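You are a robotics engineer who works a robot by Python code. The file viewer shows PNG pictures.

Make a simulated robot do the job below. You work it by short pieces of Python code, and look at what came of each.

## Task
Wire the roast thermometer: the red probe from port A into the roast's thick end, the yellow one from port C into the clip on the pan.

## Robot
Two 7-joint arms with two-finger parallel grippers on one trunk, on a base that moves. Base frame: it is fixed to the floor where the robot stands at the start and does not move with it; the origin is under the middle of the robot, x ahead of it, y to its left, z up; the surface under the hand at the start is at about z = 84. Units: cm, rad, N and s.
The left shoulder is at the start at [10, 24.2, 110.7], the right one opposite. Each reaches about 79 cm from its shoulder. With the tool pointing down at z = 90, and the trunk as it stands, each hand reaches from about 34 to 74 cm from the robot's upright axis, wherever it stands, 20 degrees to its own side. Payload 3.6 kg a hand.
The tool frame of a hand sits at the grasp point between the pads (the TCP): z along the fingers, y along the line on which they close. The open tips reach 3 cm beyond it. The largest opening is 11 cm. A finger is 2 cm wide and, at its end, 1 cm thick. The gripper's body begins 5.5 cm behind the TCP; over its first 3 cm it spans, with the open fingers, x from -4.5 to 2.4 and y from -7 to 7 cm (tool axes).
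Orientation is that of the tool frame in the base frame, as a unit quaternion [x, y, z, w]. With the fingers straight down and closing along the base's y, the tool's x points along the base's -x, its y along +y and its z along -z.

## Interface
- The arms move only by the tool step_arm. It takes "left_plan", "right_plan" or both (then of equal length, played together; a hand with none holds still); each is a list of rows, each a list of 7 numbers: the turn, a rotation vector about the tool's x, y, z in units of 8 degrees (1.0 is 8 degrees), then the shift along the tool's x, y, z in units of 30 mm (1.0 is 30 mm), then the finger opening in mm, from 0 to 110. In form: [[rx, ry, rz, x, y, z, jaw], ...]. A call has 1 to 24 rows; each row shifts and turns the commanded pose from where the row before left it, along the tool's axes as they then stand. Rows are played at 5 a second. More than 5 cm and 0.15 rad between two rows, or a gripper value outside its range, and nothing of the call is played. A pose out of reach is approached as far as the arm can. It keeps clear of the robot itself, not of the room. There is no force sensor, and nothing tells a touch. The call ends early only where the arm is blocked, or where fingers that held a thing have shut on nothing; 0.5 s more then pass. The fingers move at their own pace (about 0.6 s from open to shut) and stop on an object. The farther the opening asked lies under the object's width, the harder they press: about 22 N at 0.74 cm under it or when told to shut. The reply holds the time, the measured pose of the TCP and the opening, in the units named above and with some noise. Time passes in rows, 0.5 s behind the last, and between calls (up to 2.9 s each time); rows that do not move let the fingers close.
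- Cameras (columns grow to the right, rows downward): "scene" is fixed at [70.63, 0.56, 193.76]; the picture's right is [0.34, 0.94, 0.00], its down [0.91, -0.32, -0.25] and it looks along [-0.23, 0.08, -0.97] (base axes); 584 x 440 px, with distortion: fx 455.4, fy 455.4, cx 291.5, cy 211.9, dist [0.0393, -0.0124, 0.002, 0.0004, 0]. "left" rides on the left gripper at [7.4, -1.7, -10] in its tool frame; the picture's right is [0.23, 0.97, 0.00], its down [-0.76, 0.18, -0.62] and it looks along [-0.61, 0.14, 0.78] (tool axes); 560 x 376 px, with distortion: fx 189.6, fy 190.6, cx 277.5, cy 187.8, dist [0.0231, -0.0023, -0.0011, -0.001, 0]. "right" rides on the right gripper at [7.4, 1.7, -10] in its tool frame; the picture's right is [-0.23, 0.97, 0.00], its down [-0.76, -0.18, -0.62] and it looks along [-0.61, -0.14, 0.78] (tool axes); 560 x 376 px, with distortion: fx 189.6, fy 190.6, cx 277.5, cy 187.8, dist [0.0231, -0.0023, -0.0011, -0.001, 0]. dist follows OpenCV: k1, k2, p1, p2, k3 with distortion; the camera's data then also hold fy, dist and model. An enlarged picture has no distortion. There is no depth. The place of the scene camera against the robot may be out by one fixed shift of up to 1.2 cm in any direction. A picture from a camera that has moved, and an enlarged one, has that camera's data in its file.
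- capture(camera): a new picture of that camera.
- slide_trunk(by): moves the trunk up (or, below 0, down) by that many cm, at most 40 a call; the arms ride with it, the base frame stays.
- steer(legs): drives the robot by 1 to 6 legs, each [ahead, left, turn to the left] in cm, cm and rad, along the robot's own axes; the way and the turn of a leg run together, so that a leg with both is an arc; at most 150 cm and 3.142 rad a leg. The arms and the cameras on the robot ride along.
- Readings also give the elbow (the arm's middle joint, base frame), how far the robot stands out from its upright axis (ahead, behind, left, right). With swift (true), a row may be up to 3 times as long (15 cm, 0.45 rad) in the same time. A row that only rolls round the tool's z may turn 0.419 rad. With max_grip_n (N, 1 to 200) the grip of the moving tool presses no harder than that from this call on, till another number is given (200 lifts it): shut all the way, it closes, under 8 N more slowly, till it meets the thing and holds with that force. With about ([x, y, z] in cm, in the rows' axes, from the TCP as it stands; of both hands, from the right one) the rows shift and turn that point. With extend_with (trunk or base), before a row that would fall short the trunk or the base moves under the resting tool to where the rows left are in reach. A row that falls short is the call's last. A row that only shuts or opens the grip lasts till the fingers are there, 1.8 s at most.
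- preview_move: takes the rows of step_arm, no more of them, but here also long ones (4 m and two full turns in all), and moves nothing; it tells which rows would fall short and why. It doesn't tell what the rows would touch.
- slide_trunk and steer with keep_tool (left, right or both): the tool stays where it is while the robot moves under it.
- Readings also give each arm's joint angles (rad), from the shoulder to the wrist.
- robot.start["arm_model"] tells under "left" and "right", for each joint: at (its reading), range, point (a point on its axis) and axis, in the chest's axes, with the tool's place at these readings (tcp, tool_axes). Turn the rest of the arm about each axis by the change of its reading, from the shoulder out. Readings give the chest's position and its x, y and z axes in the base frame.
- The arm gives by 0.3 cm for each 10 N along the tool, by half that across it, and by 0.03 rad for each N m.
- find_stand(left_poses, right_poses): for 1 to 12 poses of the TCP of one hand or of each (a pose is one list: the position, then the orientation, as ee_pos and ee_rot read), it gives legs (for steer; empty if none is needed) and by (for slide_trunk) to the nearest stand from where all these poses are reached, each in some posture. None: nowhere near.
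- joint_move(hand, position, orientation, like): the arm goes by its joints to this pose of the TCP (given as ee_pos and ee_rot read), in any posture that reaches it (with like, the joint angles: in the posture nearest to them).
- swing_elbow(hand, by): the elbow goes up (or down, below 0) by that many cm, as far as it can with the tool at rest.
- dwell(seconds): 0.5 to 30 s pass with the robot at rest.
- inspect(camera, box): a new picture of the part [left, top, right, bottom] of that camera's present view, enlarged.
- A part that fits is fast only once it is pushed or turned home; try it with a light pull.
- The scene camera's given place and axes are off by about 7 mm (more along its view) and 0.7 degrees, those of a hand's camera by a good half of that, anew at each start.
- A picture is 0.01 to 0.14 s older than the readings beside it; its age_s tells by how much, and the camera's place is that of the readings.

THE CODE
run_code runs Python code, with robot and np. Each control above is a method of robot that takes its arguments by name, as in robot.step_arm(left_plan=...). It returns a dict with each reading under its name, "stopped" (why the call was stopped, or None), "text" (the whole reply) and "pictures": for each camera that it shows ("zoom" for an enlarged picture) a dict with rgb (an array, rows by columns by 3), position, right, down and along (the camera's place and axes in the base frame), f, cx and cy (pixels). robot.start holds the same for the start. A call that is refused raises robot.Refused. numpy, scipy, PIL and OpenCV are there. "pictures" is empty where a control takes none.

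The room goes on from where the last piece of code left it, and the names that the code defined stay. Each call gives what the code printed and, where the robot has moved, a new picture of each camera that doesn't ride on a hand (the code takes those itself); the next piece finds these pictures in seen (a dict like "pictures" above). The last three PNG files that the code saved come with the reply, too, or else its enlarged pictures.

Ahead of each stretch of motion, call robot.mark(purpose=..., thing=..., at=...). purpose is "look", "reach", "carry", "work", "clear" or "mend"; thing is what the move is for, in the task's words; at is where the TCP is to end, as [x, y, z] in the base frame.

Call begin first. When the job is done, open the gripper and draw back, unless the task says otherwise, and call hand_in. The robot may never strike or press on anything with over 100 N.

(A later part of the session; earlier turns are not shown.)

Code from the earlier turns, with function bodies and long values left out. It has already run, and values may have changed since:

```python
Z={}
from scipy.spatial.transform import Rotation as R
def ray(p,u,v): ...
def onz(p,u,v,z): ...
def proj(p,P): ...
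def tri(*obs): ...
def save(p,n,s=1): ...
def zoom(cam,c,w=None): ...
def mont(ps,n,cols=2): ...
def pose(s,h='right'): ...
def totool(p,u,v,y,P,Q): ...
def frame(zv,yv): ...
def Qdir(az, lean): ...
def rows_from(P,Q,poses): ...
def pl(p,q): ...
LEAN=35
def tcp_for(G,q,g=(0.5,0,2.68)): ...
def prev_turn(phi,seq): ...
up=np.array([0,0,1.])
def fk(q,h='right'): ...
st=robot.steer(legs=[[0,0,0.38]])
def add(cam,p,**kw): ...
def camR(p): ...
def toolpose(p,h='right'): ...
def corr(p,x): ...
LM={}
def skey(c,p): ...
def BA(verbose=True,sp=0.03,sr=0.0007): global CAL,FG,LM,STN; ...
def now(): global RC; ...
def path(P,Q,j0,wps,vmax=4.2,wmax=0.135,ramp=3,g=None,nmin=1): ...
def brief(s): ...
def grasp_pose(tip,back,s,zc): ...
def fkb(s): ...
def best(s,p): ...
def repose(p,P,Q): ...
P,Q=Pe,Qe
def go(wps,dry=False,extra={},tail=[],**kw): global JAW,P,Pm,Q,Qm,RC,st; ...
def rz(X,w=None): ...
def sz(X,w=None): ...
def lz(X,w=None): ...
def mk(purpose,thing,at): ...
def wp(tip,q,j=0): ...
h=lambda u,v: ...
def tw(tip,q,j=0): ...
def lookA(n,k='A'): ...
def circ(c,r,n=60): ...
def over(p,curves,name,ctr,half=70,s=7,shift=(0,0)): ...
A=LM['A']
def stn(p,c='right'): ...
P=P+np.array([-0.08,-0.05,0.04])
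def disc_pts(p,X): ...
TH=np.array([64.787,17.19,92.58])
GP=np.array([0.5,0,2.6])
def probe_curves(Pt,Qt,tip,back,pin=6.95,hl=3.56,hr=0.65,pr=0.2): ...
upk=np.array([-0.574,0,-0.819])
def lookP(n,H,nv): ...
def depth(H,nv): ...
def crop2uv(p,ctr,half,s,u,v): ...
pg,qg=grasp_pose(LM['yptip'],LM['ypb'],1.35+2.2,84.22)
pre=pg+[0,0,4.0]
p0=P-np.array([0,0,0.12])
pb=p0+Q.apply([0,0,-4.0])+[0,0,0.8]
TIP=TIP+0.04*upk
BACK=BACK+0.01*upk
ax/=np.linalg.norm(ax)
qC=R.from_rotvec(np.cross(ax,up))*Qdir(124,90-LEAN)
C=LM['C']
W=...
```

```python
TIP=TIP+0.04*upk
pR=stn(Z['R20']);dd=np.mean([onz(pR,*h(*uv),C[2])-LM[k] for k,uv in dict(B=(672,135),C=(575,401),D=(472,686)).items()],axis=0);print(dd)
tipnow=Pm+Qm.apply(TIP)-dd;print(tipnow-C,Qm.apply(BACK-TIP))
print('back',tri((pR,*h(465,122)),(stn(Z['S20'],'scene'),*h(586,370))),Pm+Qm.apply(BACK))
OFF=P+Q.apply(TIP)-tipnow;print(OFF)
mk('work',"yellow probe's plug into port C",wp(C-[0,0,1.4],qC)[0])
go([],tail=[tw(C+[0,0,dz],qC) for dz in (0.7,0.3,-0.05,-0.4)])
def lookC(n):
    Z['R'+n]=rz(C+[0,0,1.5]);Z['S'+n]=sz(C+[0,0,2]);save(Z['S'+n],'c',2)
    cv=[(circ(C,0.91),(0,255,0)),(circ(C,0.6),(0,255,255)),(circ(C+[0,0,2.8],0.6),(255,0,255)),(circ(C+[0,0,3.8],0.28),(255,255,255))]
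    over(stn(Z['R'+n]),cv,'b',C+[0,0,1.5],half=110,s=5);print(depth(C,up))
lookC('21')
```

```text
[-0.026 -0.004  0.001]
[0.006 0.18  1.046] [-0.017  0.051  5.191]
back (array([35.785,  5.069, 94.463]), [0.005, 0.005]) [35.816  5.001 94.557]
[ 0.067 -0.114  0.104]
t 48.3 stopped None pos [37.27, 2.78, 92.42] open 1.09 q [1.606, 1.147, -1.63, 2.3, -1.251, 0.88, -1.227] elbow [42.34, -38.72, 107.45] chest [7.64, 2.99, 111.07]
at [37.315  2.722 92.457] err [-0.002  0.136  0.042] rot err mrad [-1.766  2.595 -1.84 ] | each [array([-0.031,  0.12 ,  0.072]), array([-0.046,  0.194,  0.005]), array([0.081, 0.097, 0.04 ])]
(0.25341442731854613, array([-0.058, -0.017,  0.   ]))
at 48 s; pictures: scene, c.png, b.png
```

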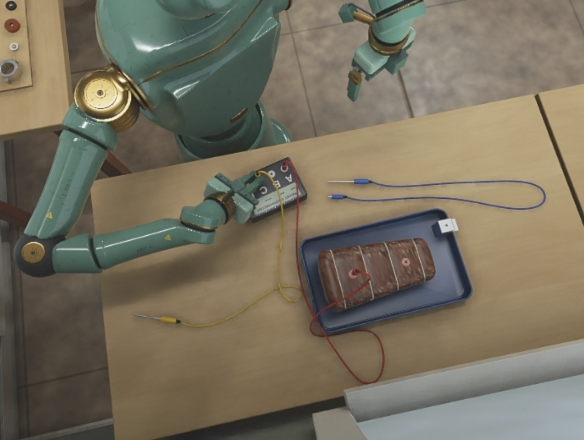

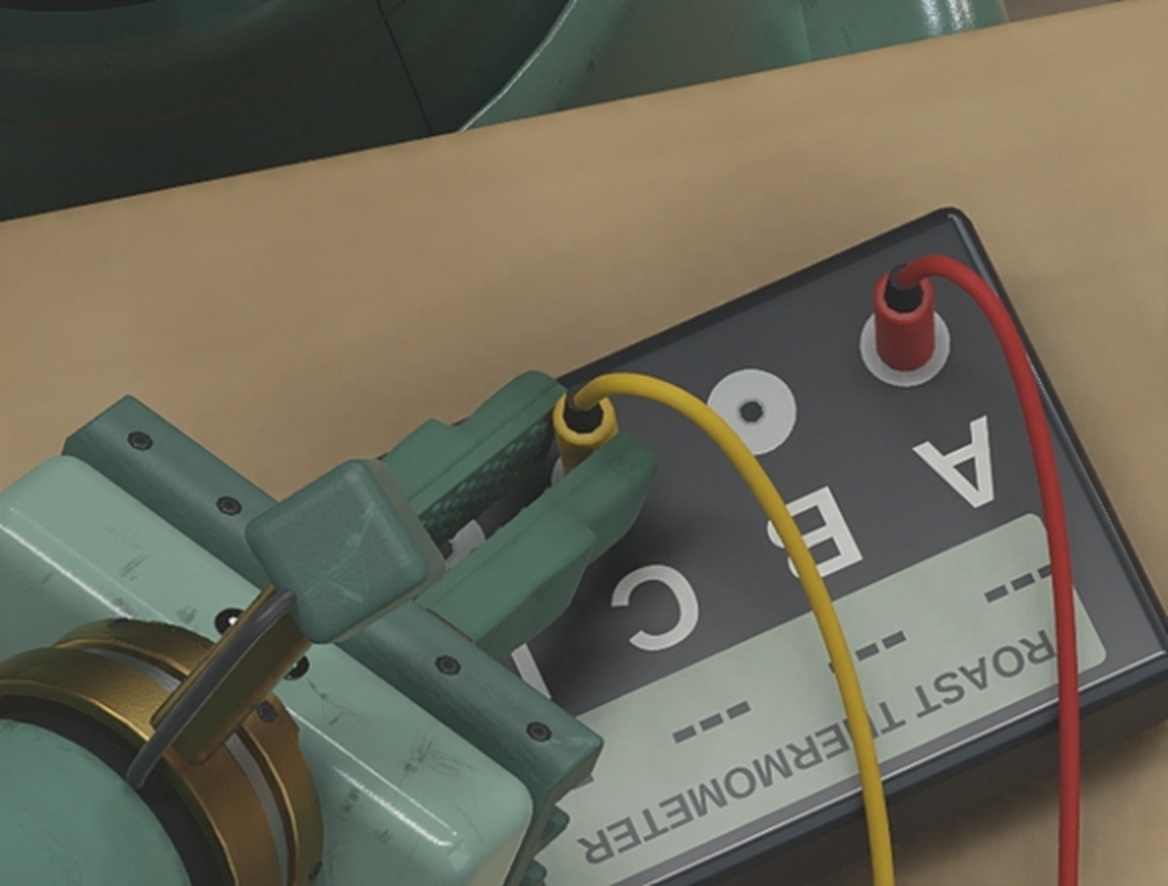

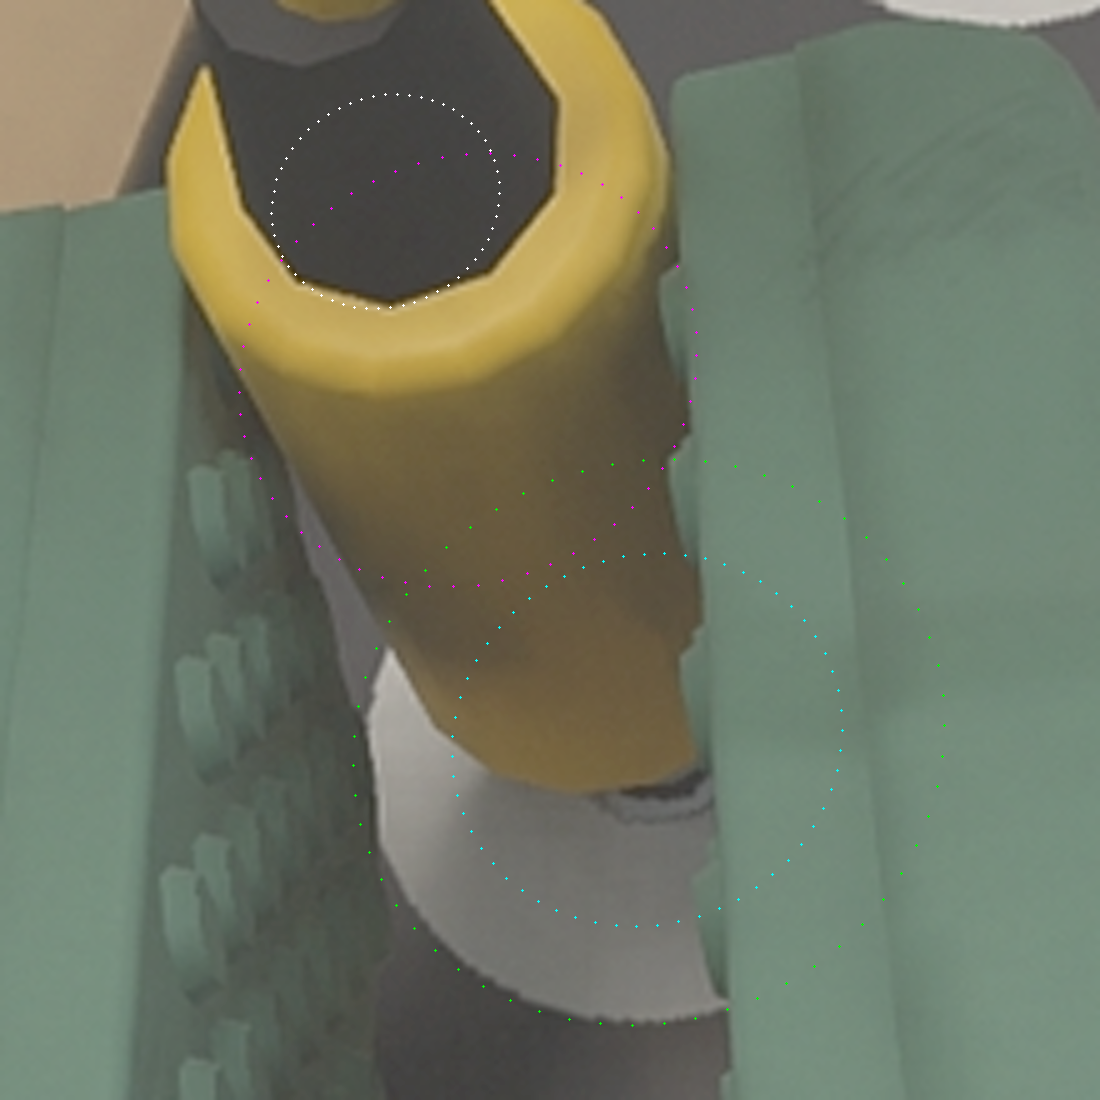

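```python
go([],tail=[tw(C+[0,0,dz],qC) for dz in (-0.75,-1.1,-1.4,-1.65,-1.82,-1.92)])
lookC('22')
```

```text
t 49.7 stopped None pos [37.25, 2.69, 91.22] open 1.09 q [1.574, 1.141, -1.639, 2.286, -1.253, 0.862, -1.255] elbow [42.28, -38.64, 106.95] chest [7.61, 2.96, 111.08]
at [37.287  2.671 91.305] err [-0.029  0.085  0.41 ] rot err mrad [ 4.284  5.336 -0.589] | each [array([-0.078,  0.115,  0.467]), array([-0.066,  0.104,  0.325]), array([0.072, 0.026, 0.422])]
(1.3888077180953218, array([-0.016,  0.009,  0.   ]))
at 50 s; pictures: scene, c.png, b.png
```

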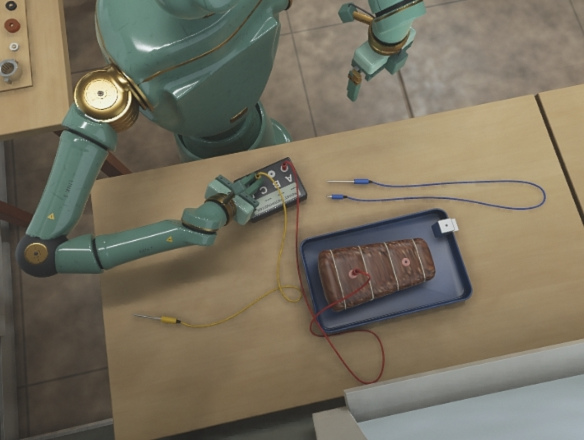

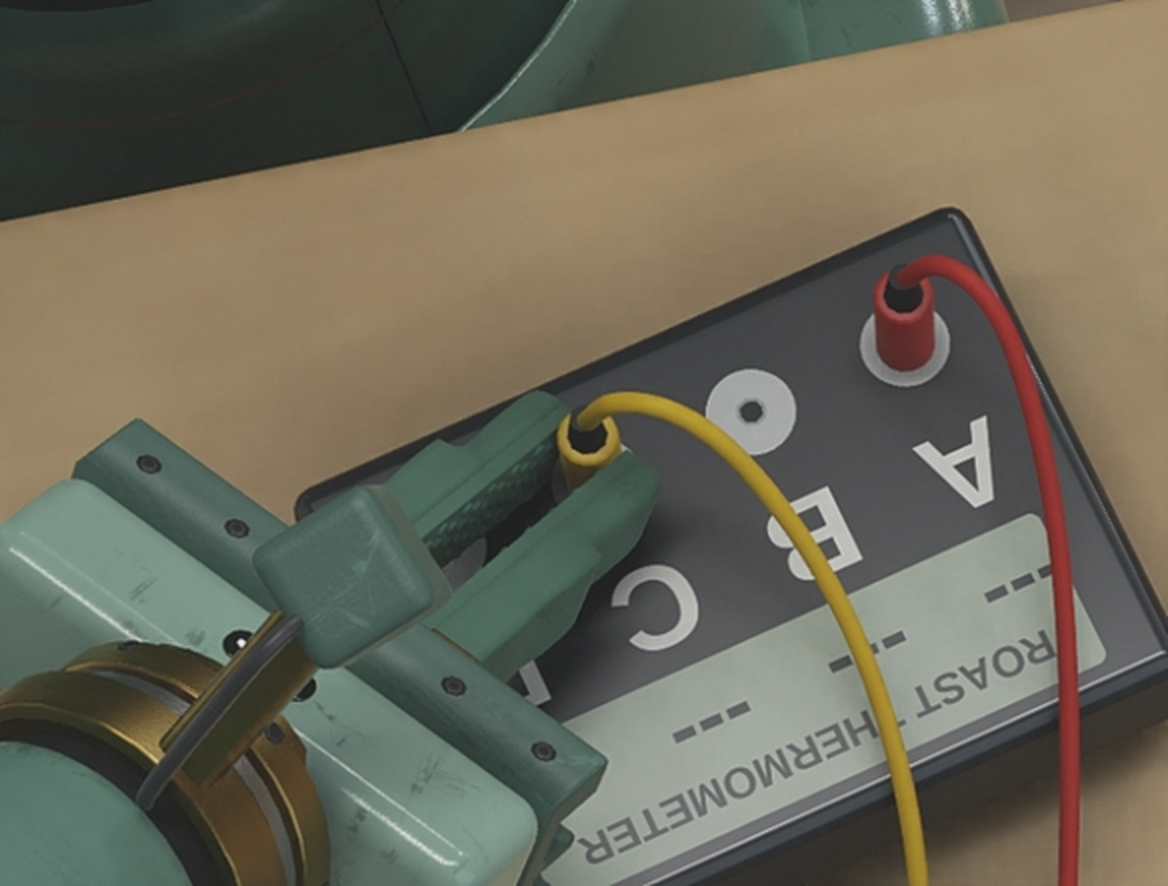

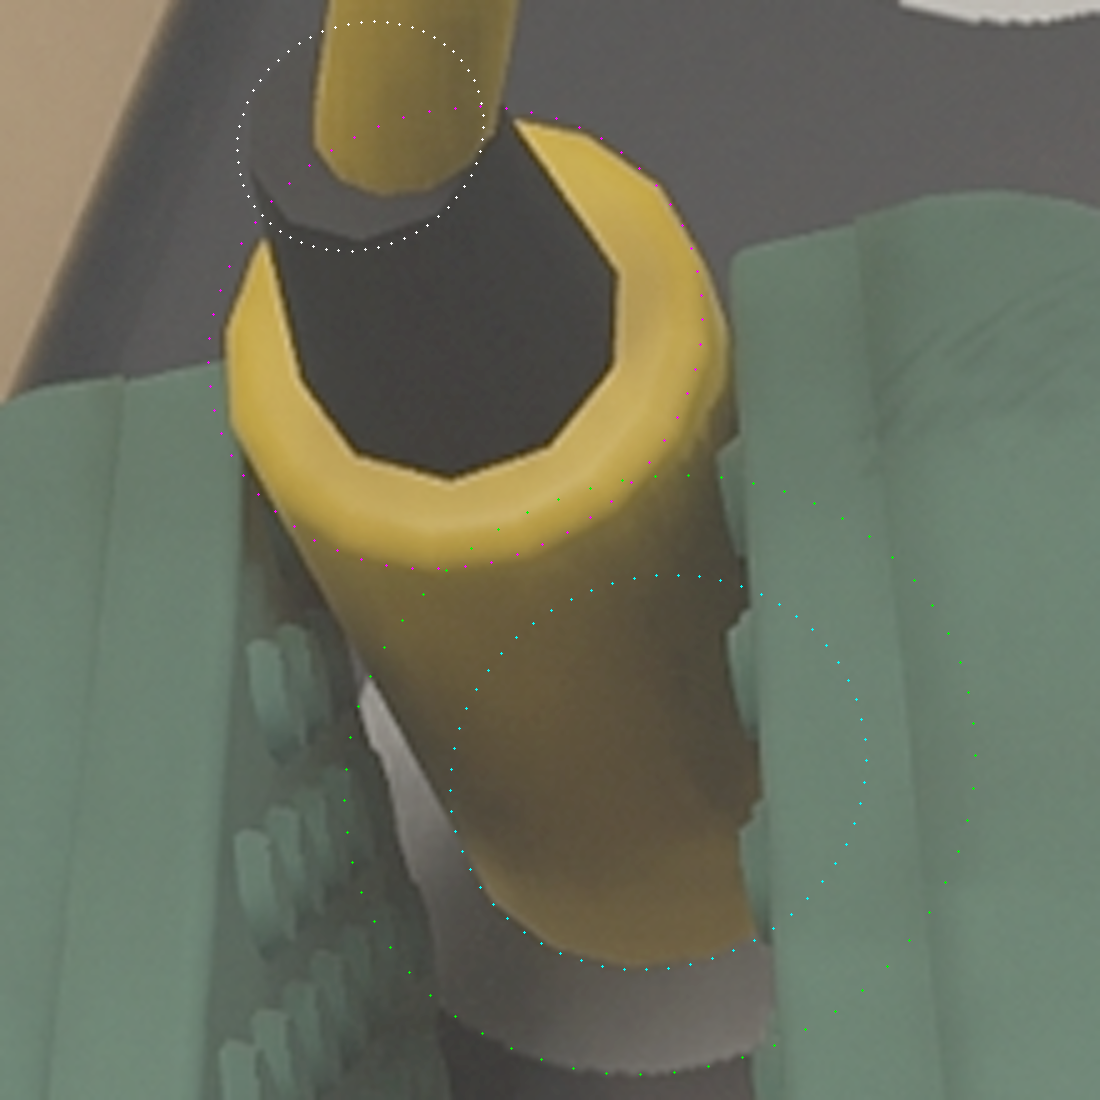

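```python
go([],tail=[tw(C+[0,0,dz],qC) for dz in (-2.08,)])
lookC('23');import shutil;shutil.copy('b.png','a.png')
mk('work',"light pull on the yellow probe's plug",wp(C-[0,0,1.25],qC)[0])
go([],tail=[tw(C+[0,0,dz],qC) for dz in (-1.6,-1.25)])
lookC('24')
Z['Sy']=zoom('scene',(220,290),200);save(Z['Sy'],'c',2)
for k in ['ytip','yb']: print(k,proj(stn(Z['Sy'],'scene'),LM[k])*2)
```

```text
t 50.1 stopped None pos [37.26, 2.68, 91.21] open 1.09 q [1.569, 1.141, -1.637, 2.281, -1.244, 0.864, -1.269] elbow [42.29, -38.48, 107.01] chest [7.46, 3.0, 111.13]
at [37.259  2.658 91.335] err [-0.057  0.072  0.601] rot err mrad [7.912 8.248 0.91 ] | each [array([-0.17 ,  0.144,  0.638]), array([-0.056,  0.094,  0.475]), array([ 0.088, -0.044,  0.677])]
(1.3469453209266788, array([0.028, 0.009, 0.   ]))
t 50.9 stopped None pos [37.32, 2.67, 91.32] open 1.09 q [1.585, 1.143, -1.639, 2.292, -1.269, 0.873, -1.236] elbow [42.48, -38.41, 107.32] chest [7.7, 3.04, 111.07]
at [37.349  2.618 91.418] err [ 0.032  0.032 -0.147] rot err mrad [-9.3    1.356  0.15 ] | each [array([ 0.007,  0.073, -0.097]), array([ 0.004,  0.084, -0.245]), array([ 0.094, -0.075, -0.114])]
(1.3096924112926729, array([-0.093,  0.123,  0.   ]))
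ytip [ 70.251 581.736]
yb [355.36 626.66]
at 51 s; pictures: scene, a.png, b.png, c.png
```

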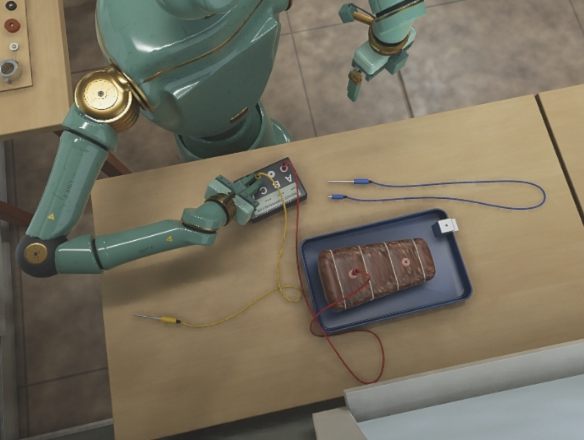

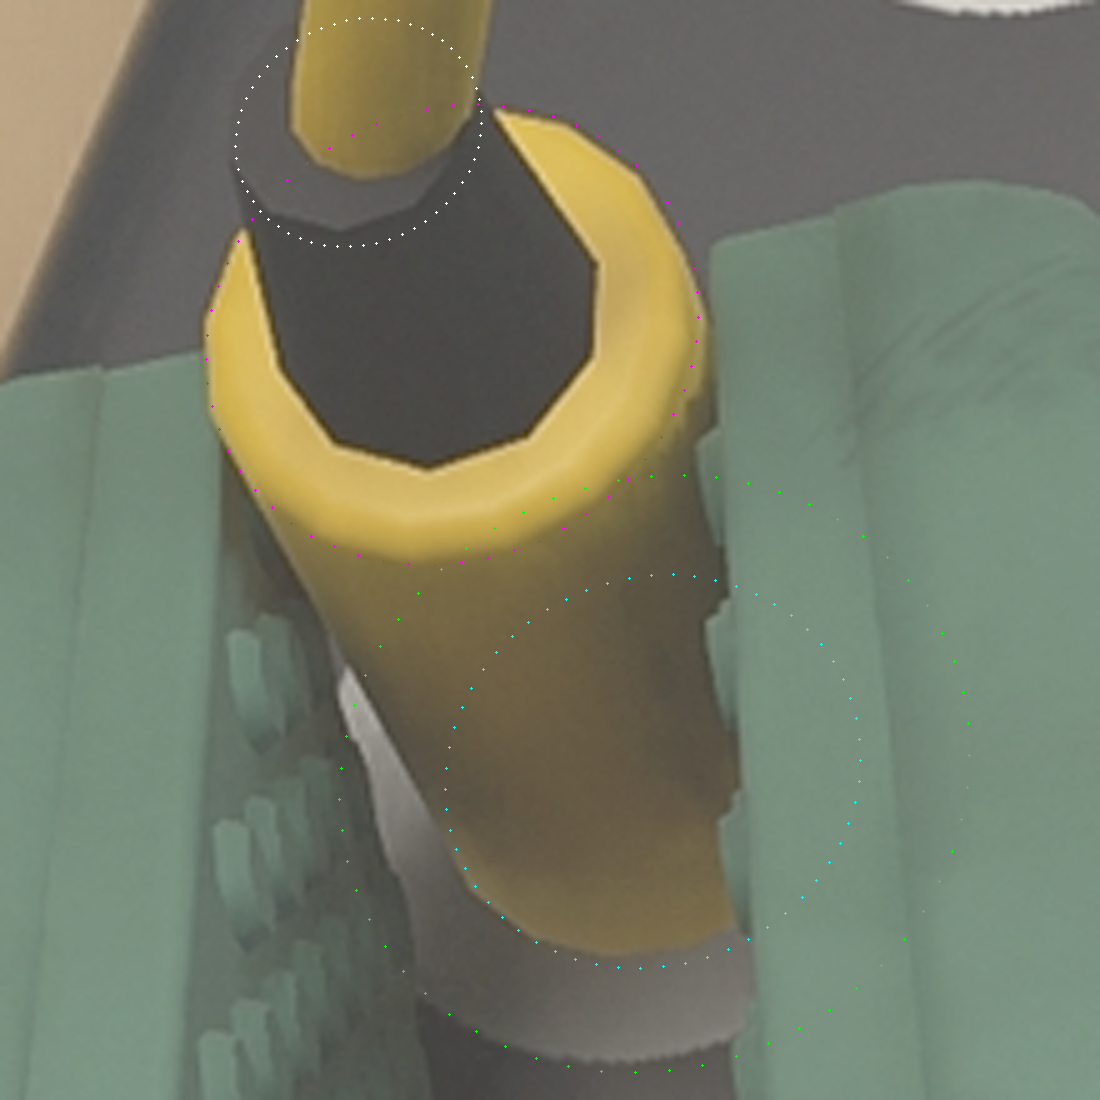

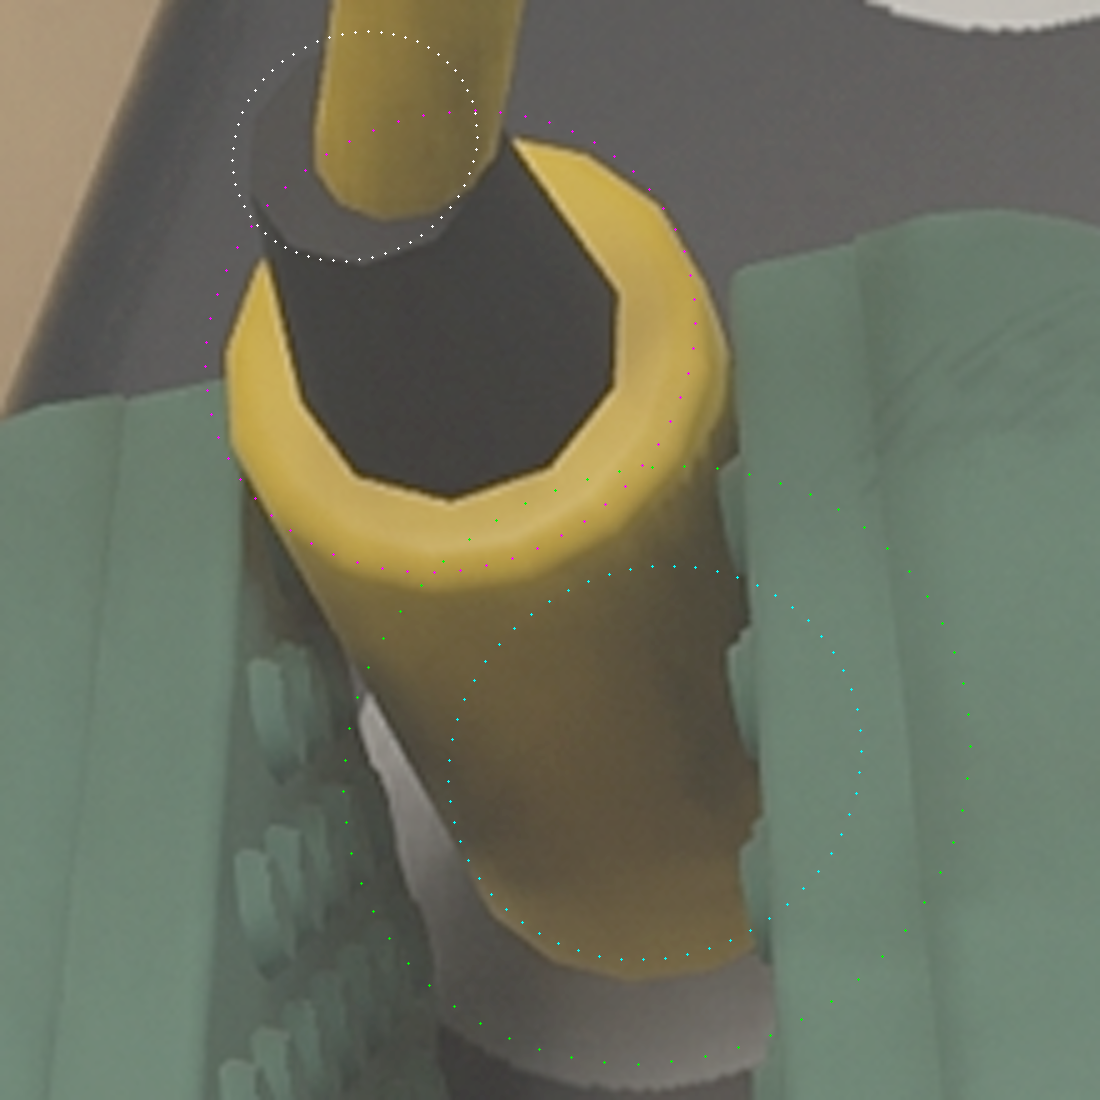

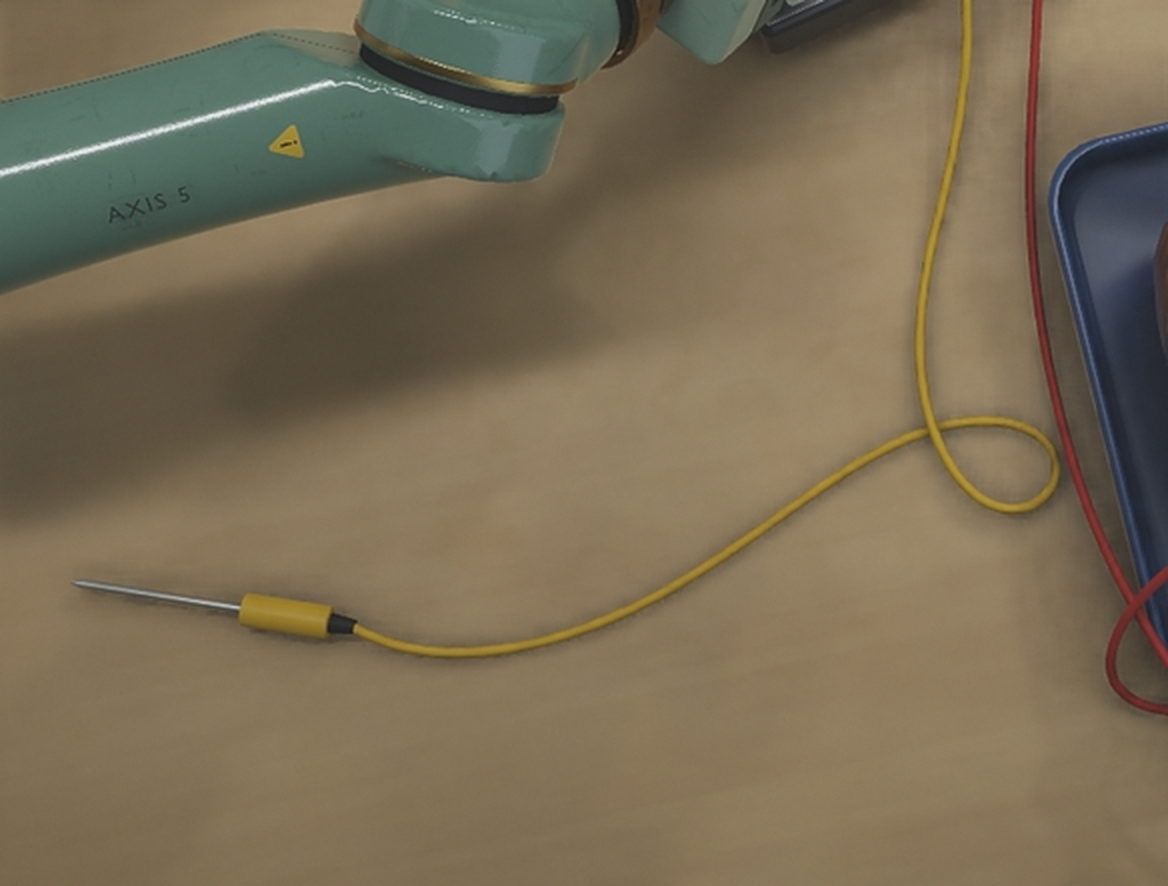

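```python
pg,qg=grasp_pose(LM['ytip'],LM['yb'],6.95+2.55,84.22)
pg=pg+[0.08,-0.03,0]
pre=pg+[0,0,4.0]
p0=P-np.array([0,0,0.12]);pb=p0+Q.apply([0,0,-3.6])+[0,0,0.8]
W=[(pb,Q,32),(np.array([50,-12,97.]),Qdir(93,10),33),(pre+[-1.5,1,2.5],qg,34),(pre,qg,34)]
if go(W,dry=True):
    mk('clear',"yellow probe's plug",pb)
    go([],tail=[(p0,Q,20),(p0,Q,30),(p0+(pb-p0)*0.35,Q,32),(pb,Q,32)])
    mk('reach',"yellow probe",pre)
    go(W[1:],ramp=2)
    Z['R25']=rz(LM['ytip']*0.3+LM['yb']*0.7,130);save(Z['R25'],'a',2)
    for k in ['ytip','yb']: print(k,proj(stn(Z['R25']),LM[k])*2)
    Z['S25']=sz(LM['B']+[3,0,0])
    cv=sum([[(circ(X,0.91),(0,255,0)),(circ(X,0.6),(0,255,255)),(circ(X+[0,0,2.8],0.6),(255,0,255))] for X in (A,C)],[])
    over(stn(Z['S25'],'scene'),cv,'b',LM['B'],half=120,s=5)
    Z['S25c']=sz(LM['clip']);save(Z['S25c'],'c',2);print(proj(stn(Z['S25c'],'scene'),LM['clip'])*2)
```

```text
19 rows; every row is in reach
t 52.5 stopped None pos [38.91, 0.19, 94.37] open 3.28 q [1.625, 1.234, -1.574, 2.279, -1.183, 1.002, -1.344] elbow [40.73, -40.37, 108.52] chest [7.65, 3.01, 111.1]
at [39.017  0.218 94.402] err [0.052 0.062 0.075] rot err mrad [ 0.007 -0.216 -3.331] | each [array([0.046, 0.112, 0.118]), array([-0.055,  0.034,  0.043]), array([0.168, 0.025, 0.05 ])]
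t 56.4 stopped None pos [60.94, -23.57, 91.21] open 3.28 q [2.098, 0.911, -2.161, 1.477, -2.346, 2.34, -1.091] elbow [45.53, -32.81, 115.17] chest [7.63, 3.02, 111.12]
at [ 60.969 -23.577  91.337] err [0.126 0.217 0.086] rot err mrad [-1.028  3.188 -4.814] | each [array([0.173, 0.228, 0.095]), array([ 0.097,  0.224, -0.041]), array([0.095, 0.197, 0.202])]
ytip [675.275 686.535]
yb [475.687 137.255]
[585.202 439.494]
at 56 s; pictures: scene, a.png, b.png, c.png
```

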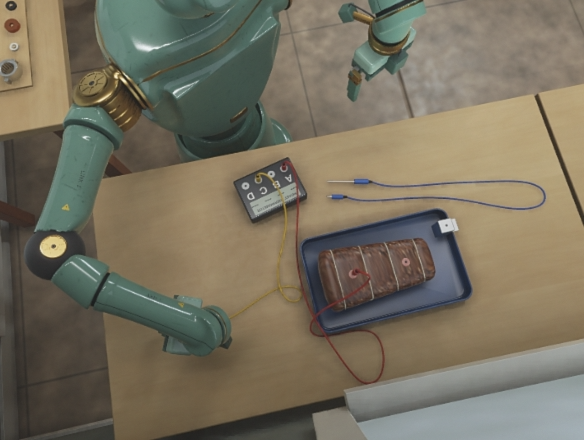

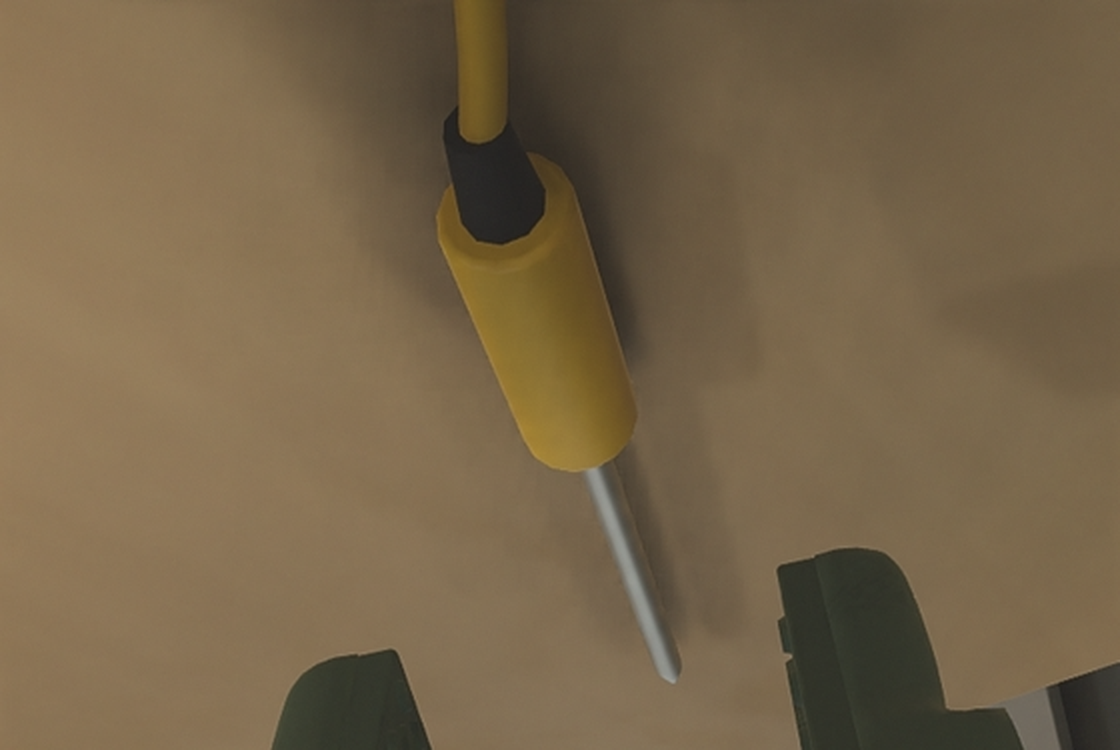

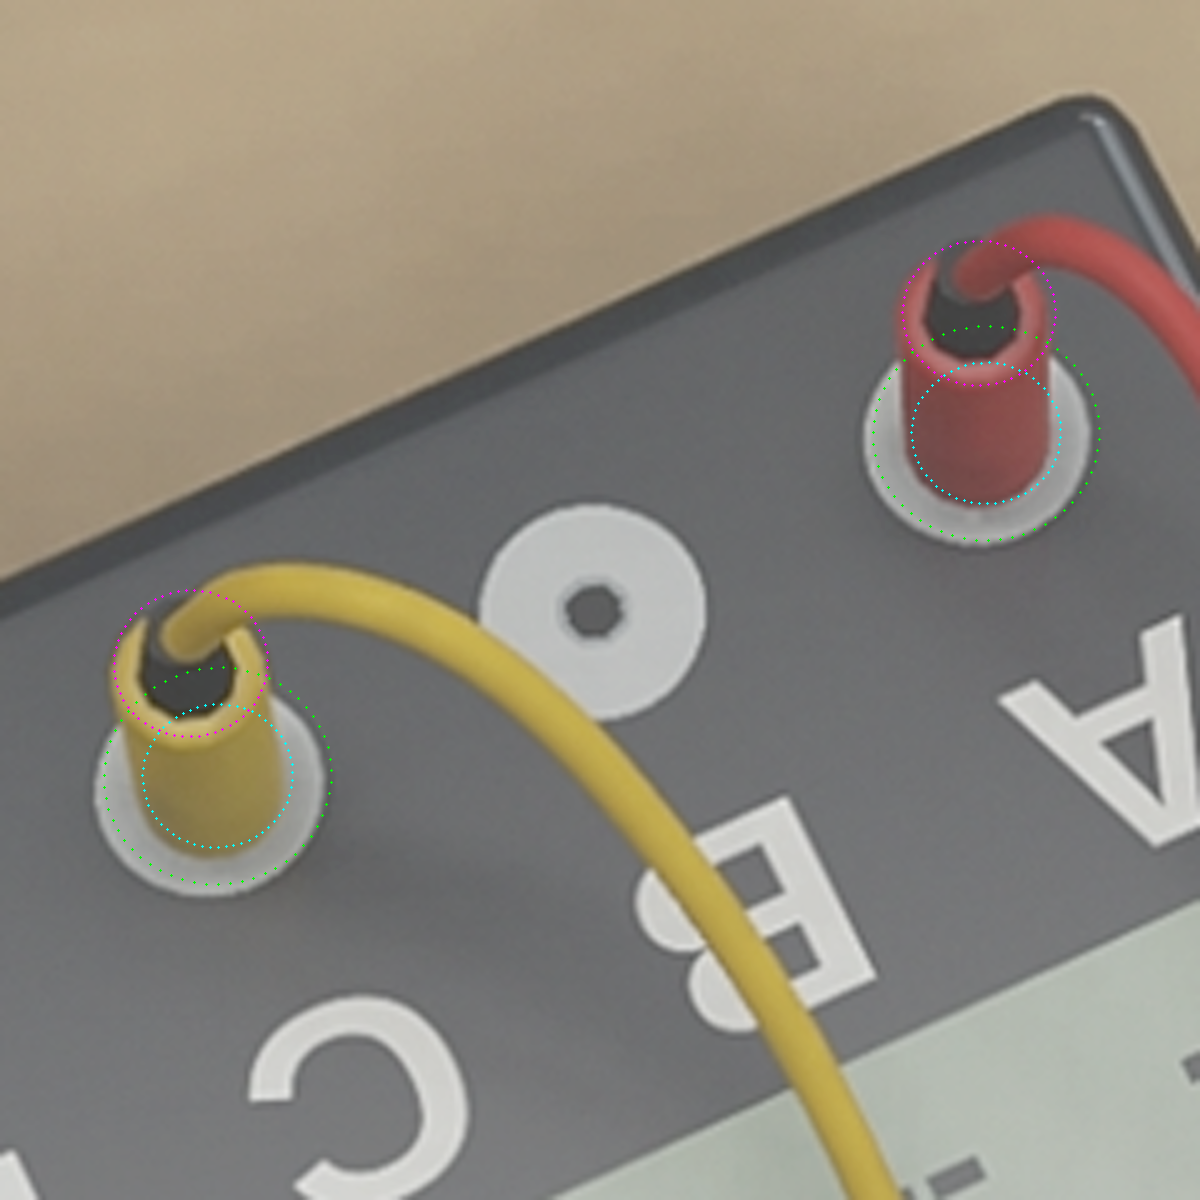

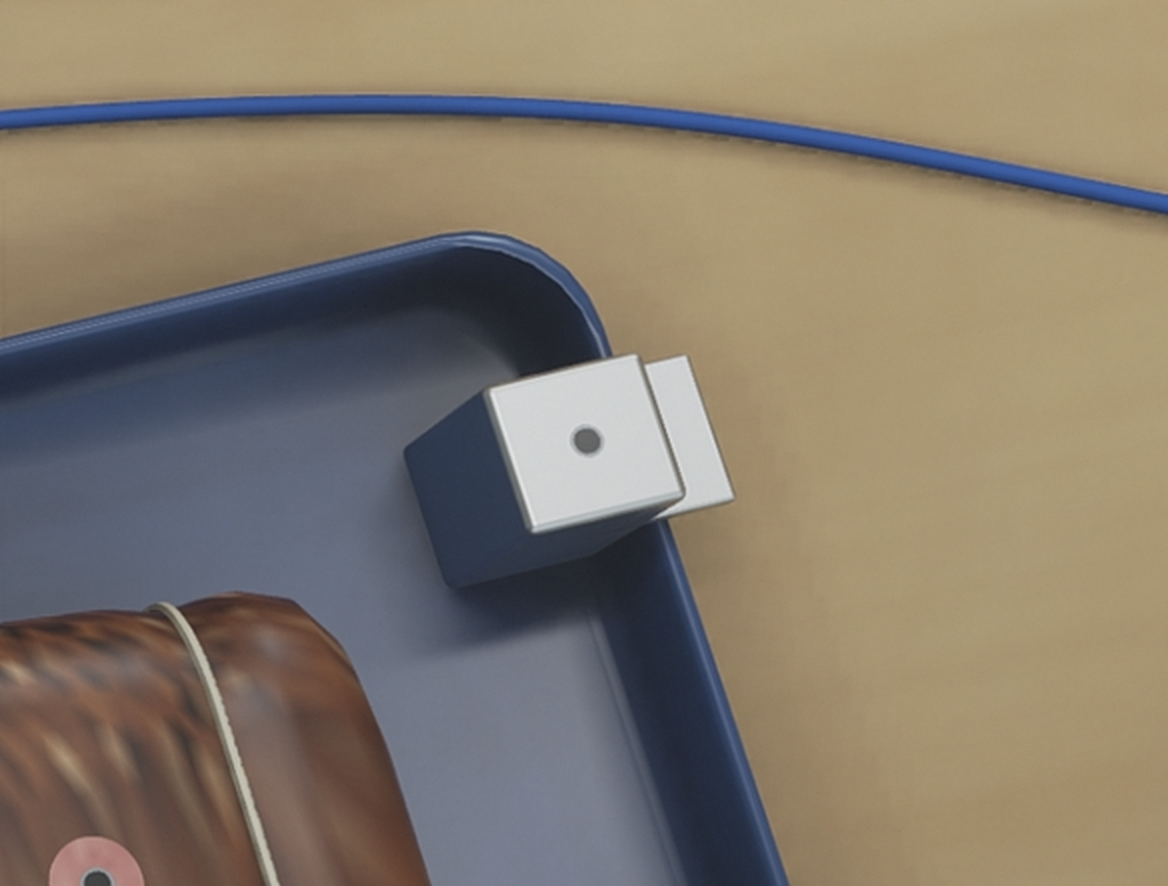

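```python
P=P+np.array([0.12,0.13,0.05])
mk('reach',"yellow probe",pg)
go([(pg,qg,26)],vmax=1.8,ramp=2,tail=[(pg,qg,0)])
TIP=Qm.inv().apply(LM['ytip']-Pm);BACK=Qm.inv().apply(LM['yb']-Pm);print(TIP,BACK)
Z['R26']=rz(Pm+Qm.apply(TIP*.3+BACK*.7));P26,Q26=Pm.copy(),Qm
over(stn(Z['R26']),probe_curves(Pm,Qm,TIP,BACK),'a',Pm+Qm.apply(TIP*.35+BACK*.65),half=140,s=4)
Z['S26']=sz(LM['ytip']);save(Z['S26'],'b',2);print(proj(stn(Z['S26'],'scene'),LM['ytip'])*2)
CL=LM['clip']
for az in (45,52,60):
    qK=Qdir(az,90-LEAN);hov=CL+1.8*up+qK.apply([0,1.25,0])
    W=[(P+[0,1.5,6],Qdir(63,-28),0),wp([54,-4,95.5],Qdir(76,22)),wp([51,18,97],Qdir(76,48)),wp(hov+[-2.5,-4,2],Qdir(az+5,54)),wp(hov,qK)]
    go(W,dry=True,g=GP,vmax=3.8,tail=[wp(CL-4.8*up,qK)])
print(st['left_ee_pos'])
```

```text
t 58.0 stopped None pos [60.79, -23.79, 87.13] open 1.19 q [1.981, 0.911, -2.119, 1.456, -2.334, 2.244, -1.016] elbow [46.1, -32.78, 112.83] chest [7.64, 3.01, 111.12]
at [ 60.883 -23.805  87.265] err [ 0.04  -0.011  0.014] rot err mrad [-2.429  5.099 -2.573] | each [array([0.062, 0.046, 0.025]), array([-0.053,  0.004, -0.121]), array([ 0.106, -0.101,  0.134])]
[-7.092 -0.09   8.022] [ 2.32  -0.12   1.382]
[584.692 443.875]
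24 rows; every row is in reach
24 rows; every row is in reach
24 rows; every row is in reach
[30.1, 33.23, 111.42]
at 58 s; pictures: scene, a.png, b.png
```

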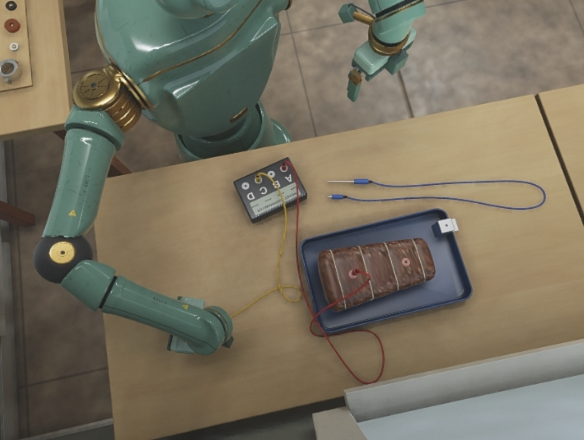

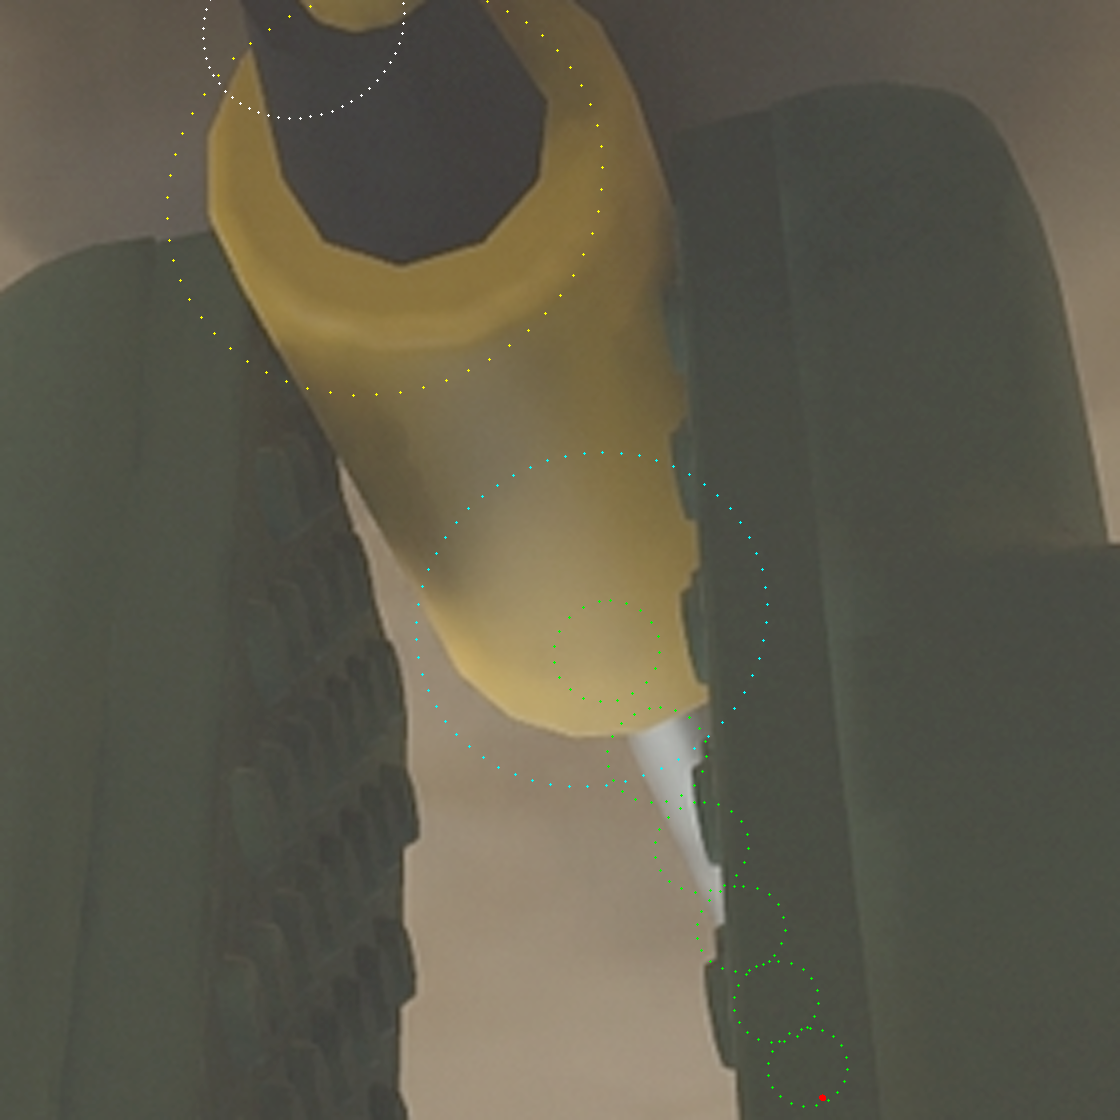

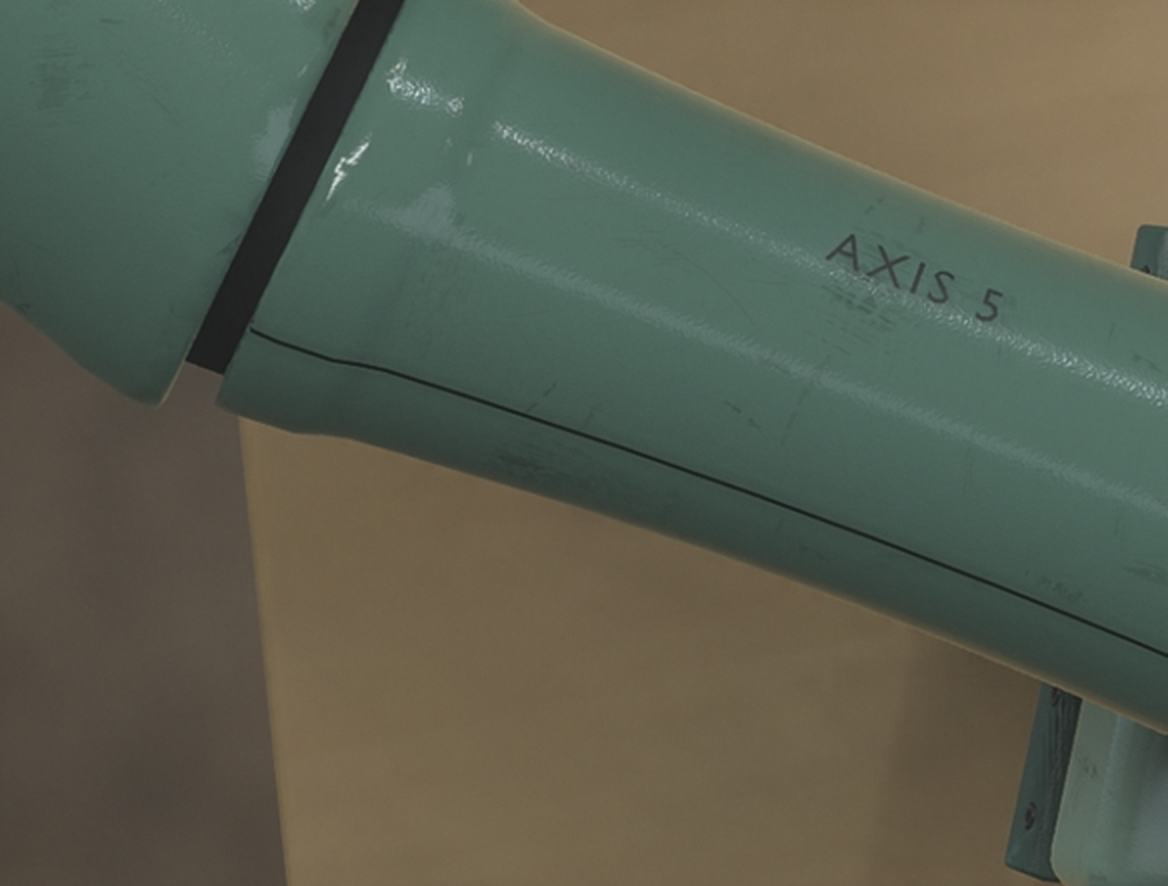

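```python
TIP=TIP-0.13*upk;BACK=BACK-0.13*upk;TIP[1]=0;BACK[1]=0
qK=Qdir(46,90-LEAN);hov=CL+1.7*up+qK.apply([0,1.3,0])
W=[(P+[0,1.5,6],Qdir(63,-28),0),wp([54,-4,95.5],Qdir(76,22)),wp([50.5,18,96.5],Qdir(74,48)),wp(hov+[-2.8,-3.5,1.8],Qdir(51,54)),wp(hov,qK)]
if go(W,dry=True,g=GP,vmax=3.7):
    mk('carry',"yellow probe to the clip on the pan",W[-1][0])
    go(W,g=GP,vmax=3.7)
    Z['R27']=rz(Pm+Qm.apply(TIP*.45+BACK*.55));Z['S27']=sz(CL+[0,0,5]);Z['L27']=lz(CL)
    save(Z['R27'],'a',2);save(Z['L27'],'b',2);save(Z['S27'],'c',2)
    for c,z in (('right','R27'),('left','L27'),('scene','S27')):
        print(z,[proj(stn(Z[z],c),X)*2 for X in (CL,Pm+Qm.apply(TIP),Pm+Qm.apply(BACK))])
```

```text
23 rows; every row is in reach
t 63.2 stopped None pos [60.35, 38.96, 102.4] open 1.19 q [1.817, -0.148, -1.508, 0.944, -2.566, 1.07, 0.602] elbow [43.6, -0.74, 111.57] chest [7.64, 3.03, 111.1]
at [ 60.384  38.883 102.342] err [-0.083 -0.146  0.059] rot err mrad [2.444 2.423 1.375] | each [array([-0.026, -0.13 ,  0.005]), array([-0.118, -0.069,  0.116]), array([-0.123, -0.243,  0.071])]
R27 [array([564.637, 638.291]), array([663.63 , 589.232]), array([415.774,  40.071])]
L27 [array([558.212, 364.191]), array([480.168, 435.102]), array([ 337.101, 1001.838])]
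S27 [array([500.9  , 499.874]), array([499.406, 538.258]), array([721.12 , 393.819])]
at 63 s; pictures: scene, a.png, b.png, c.png
```

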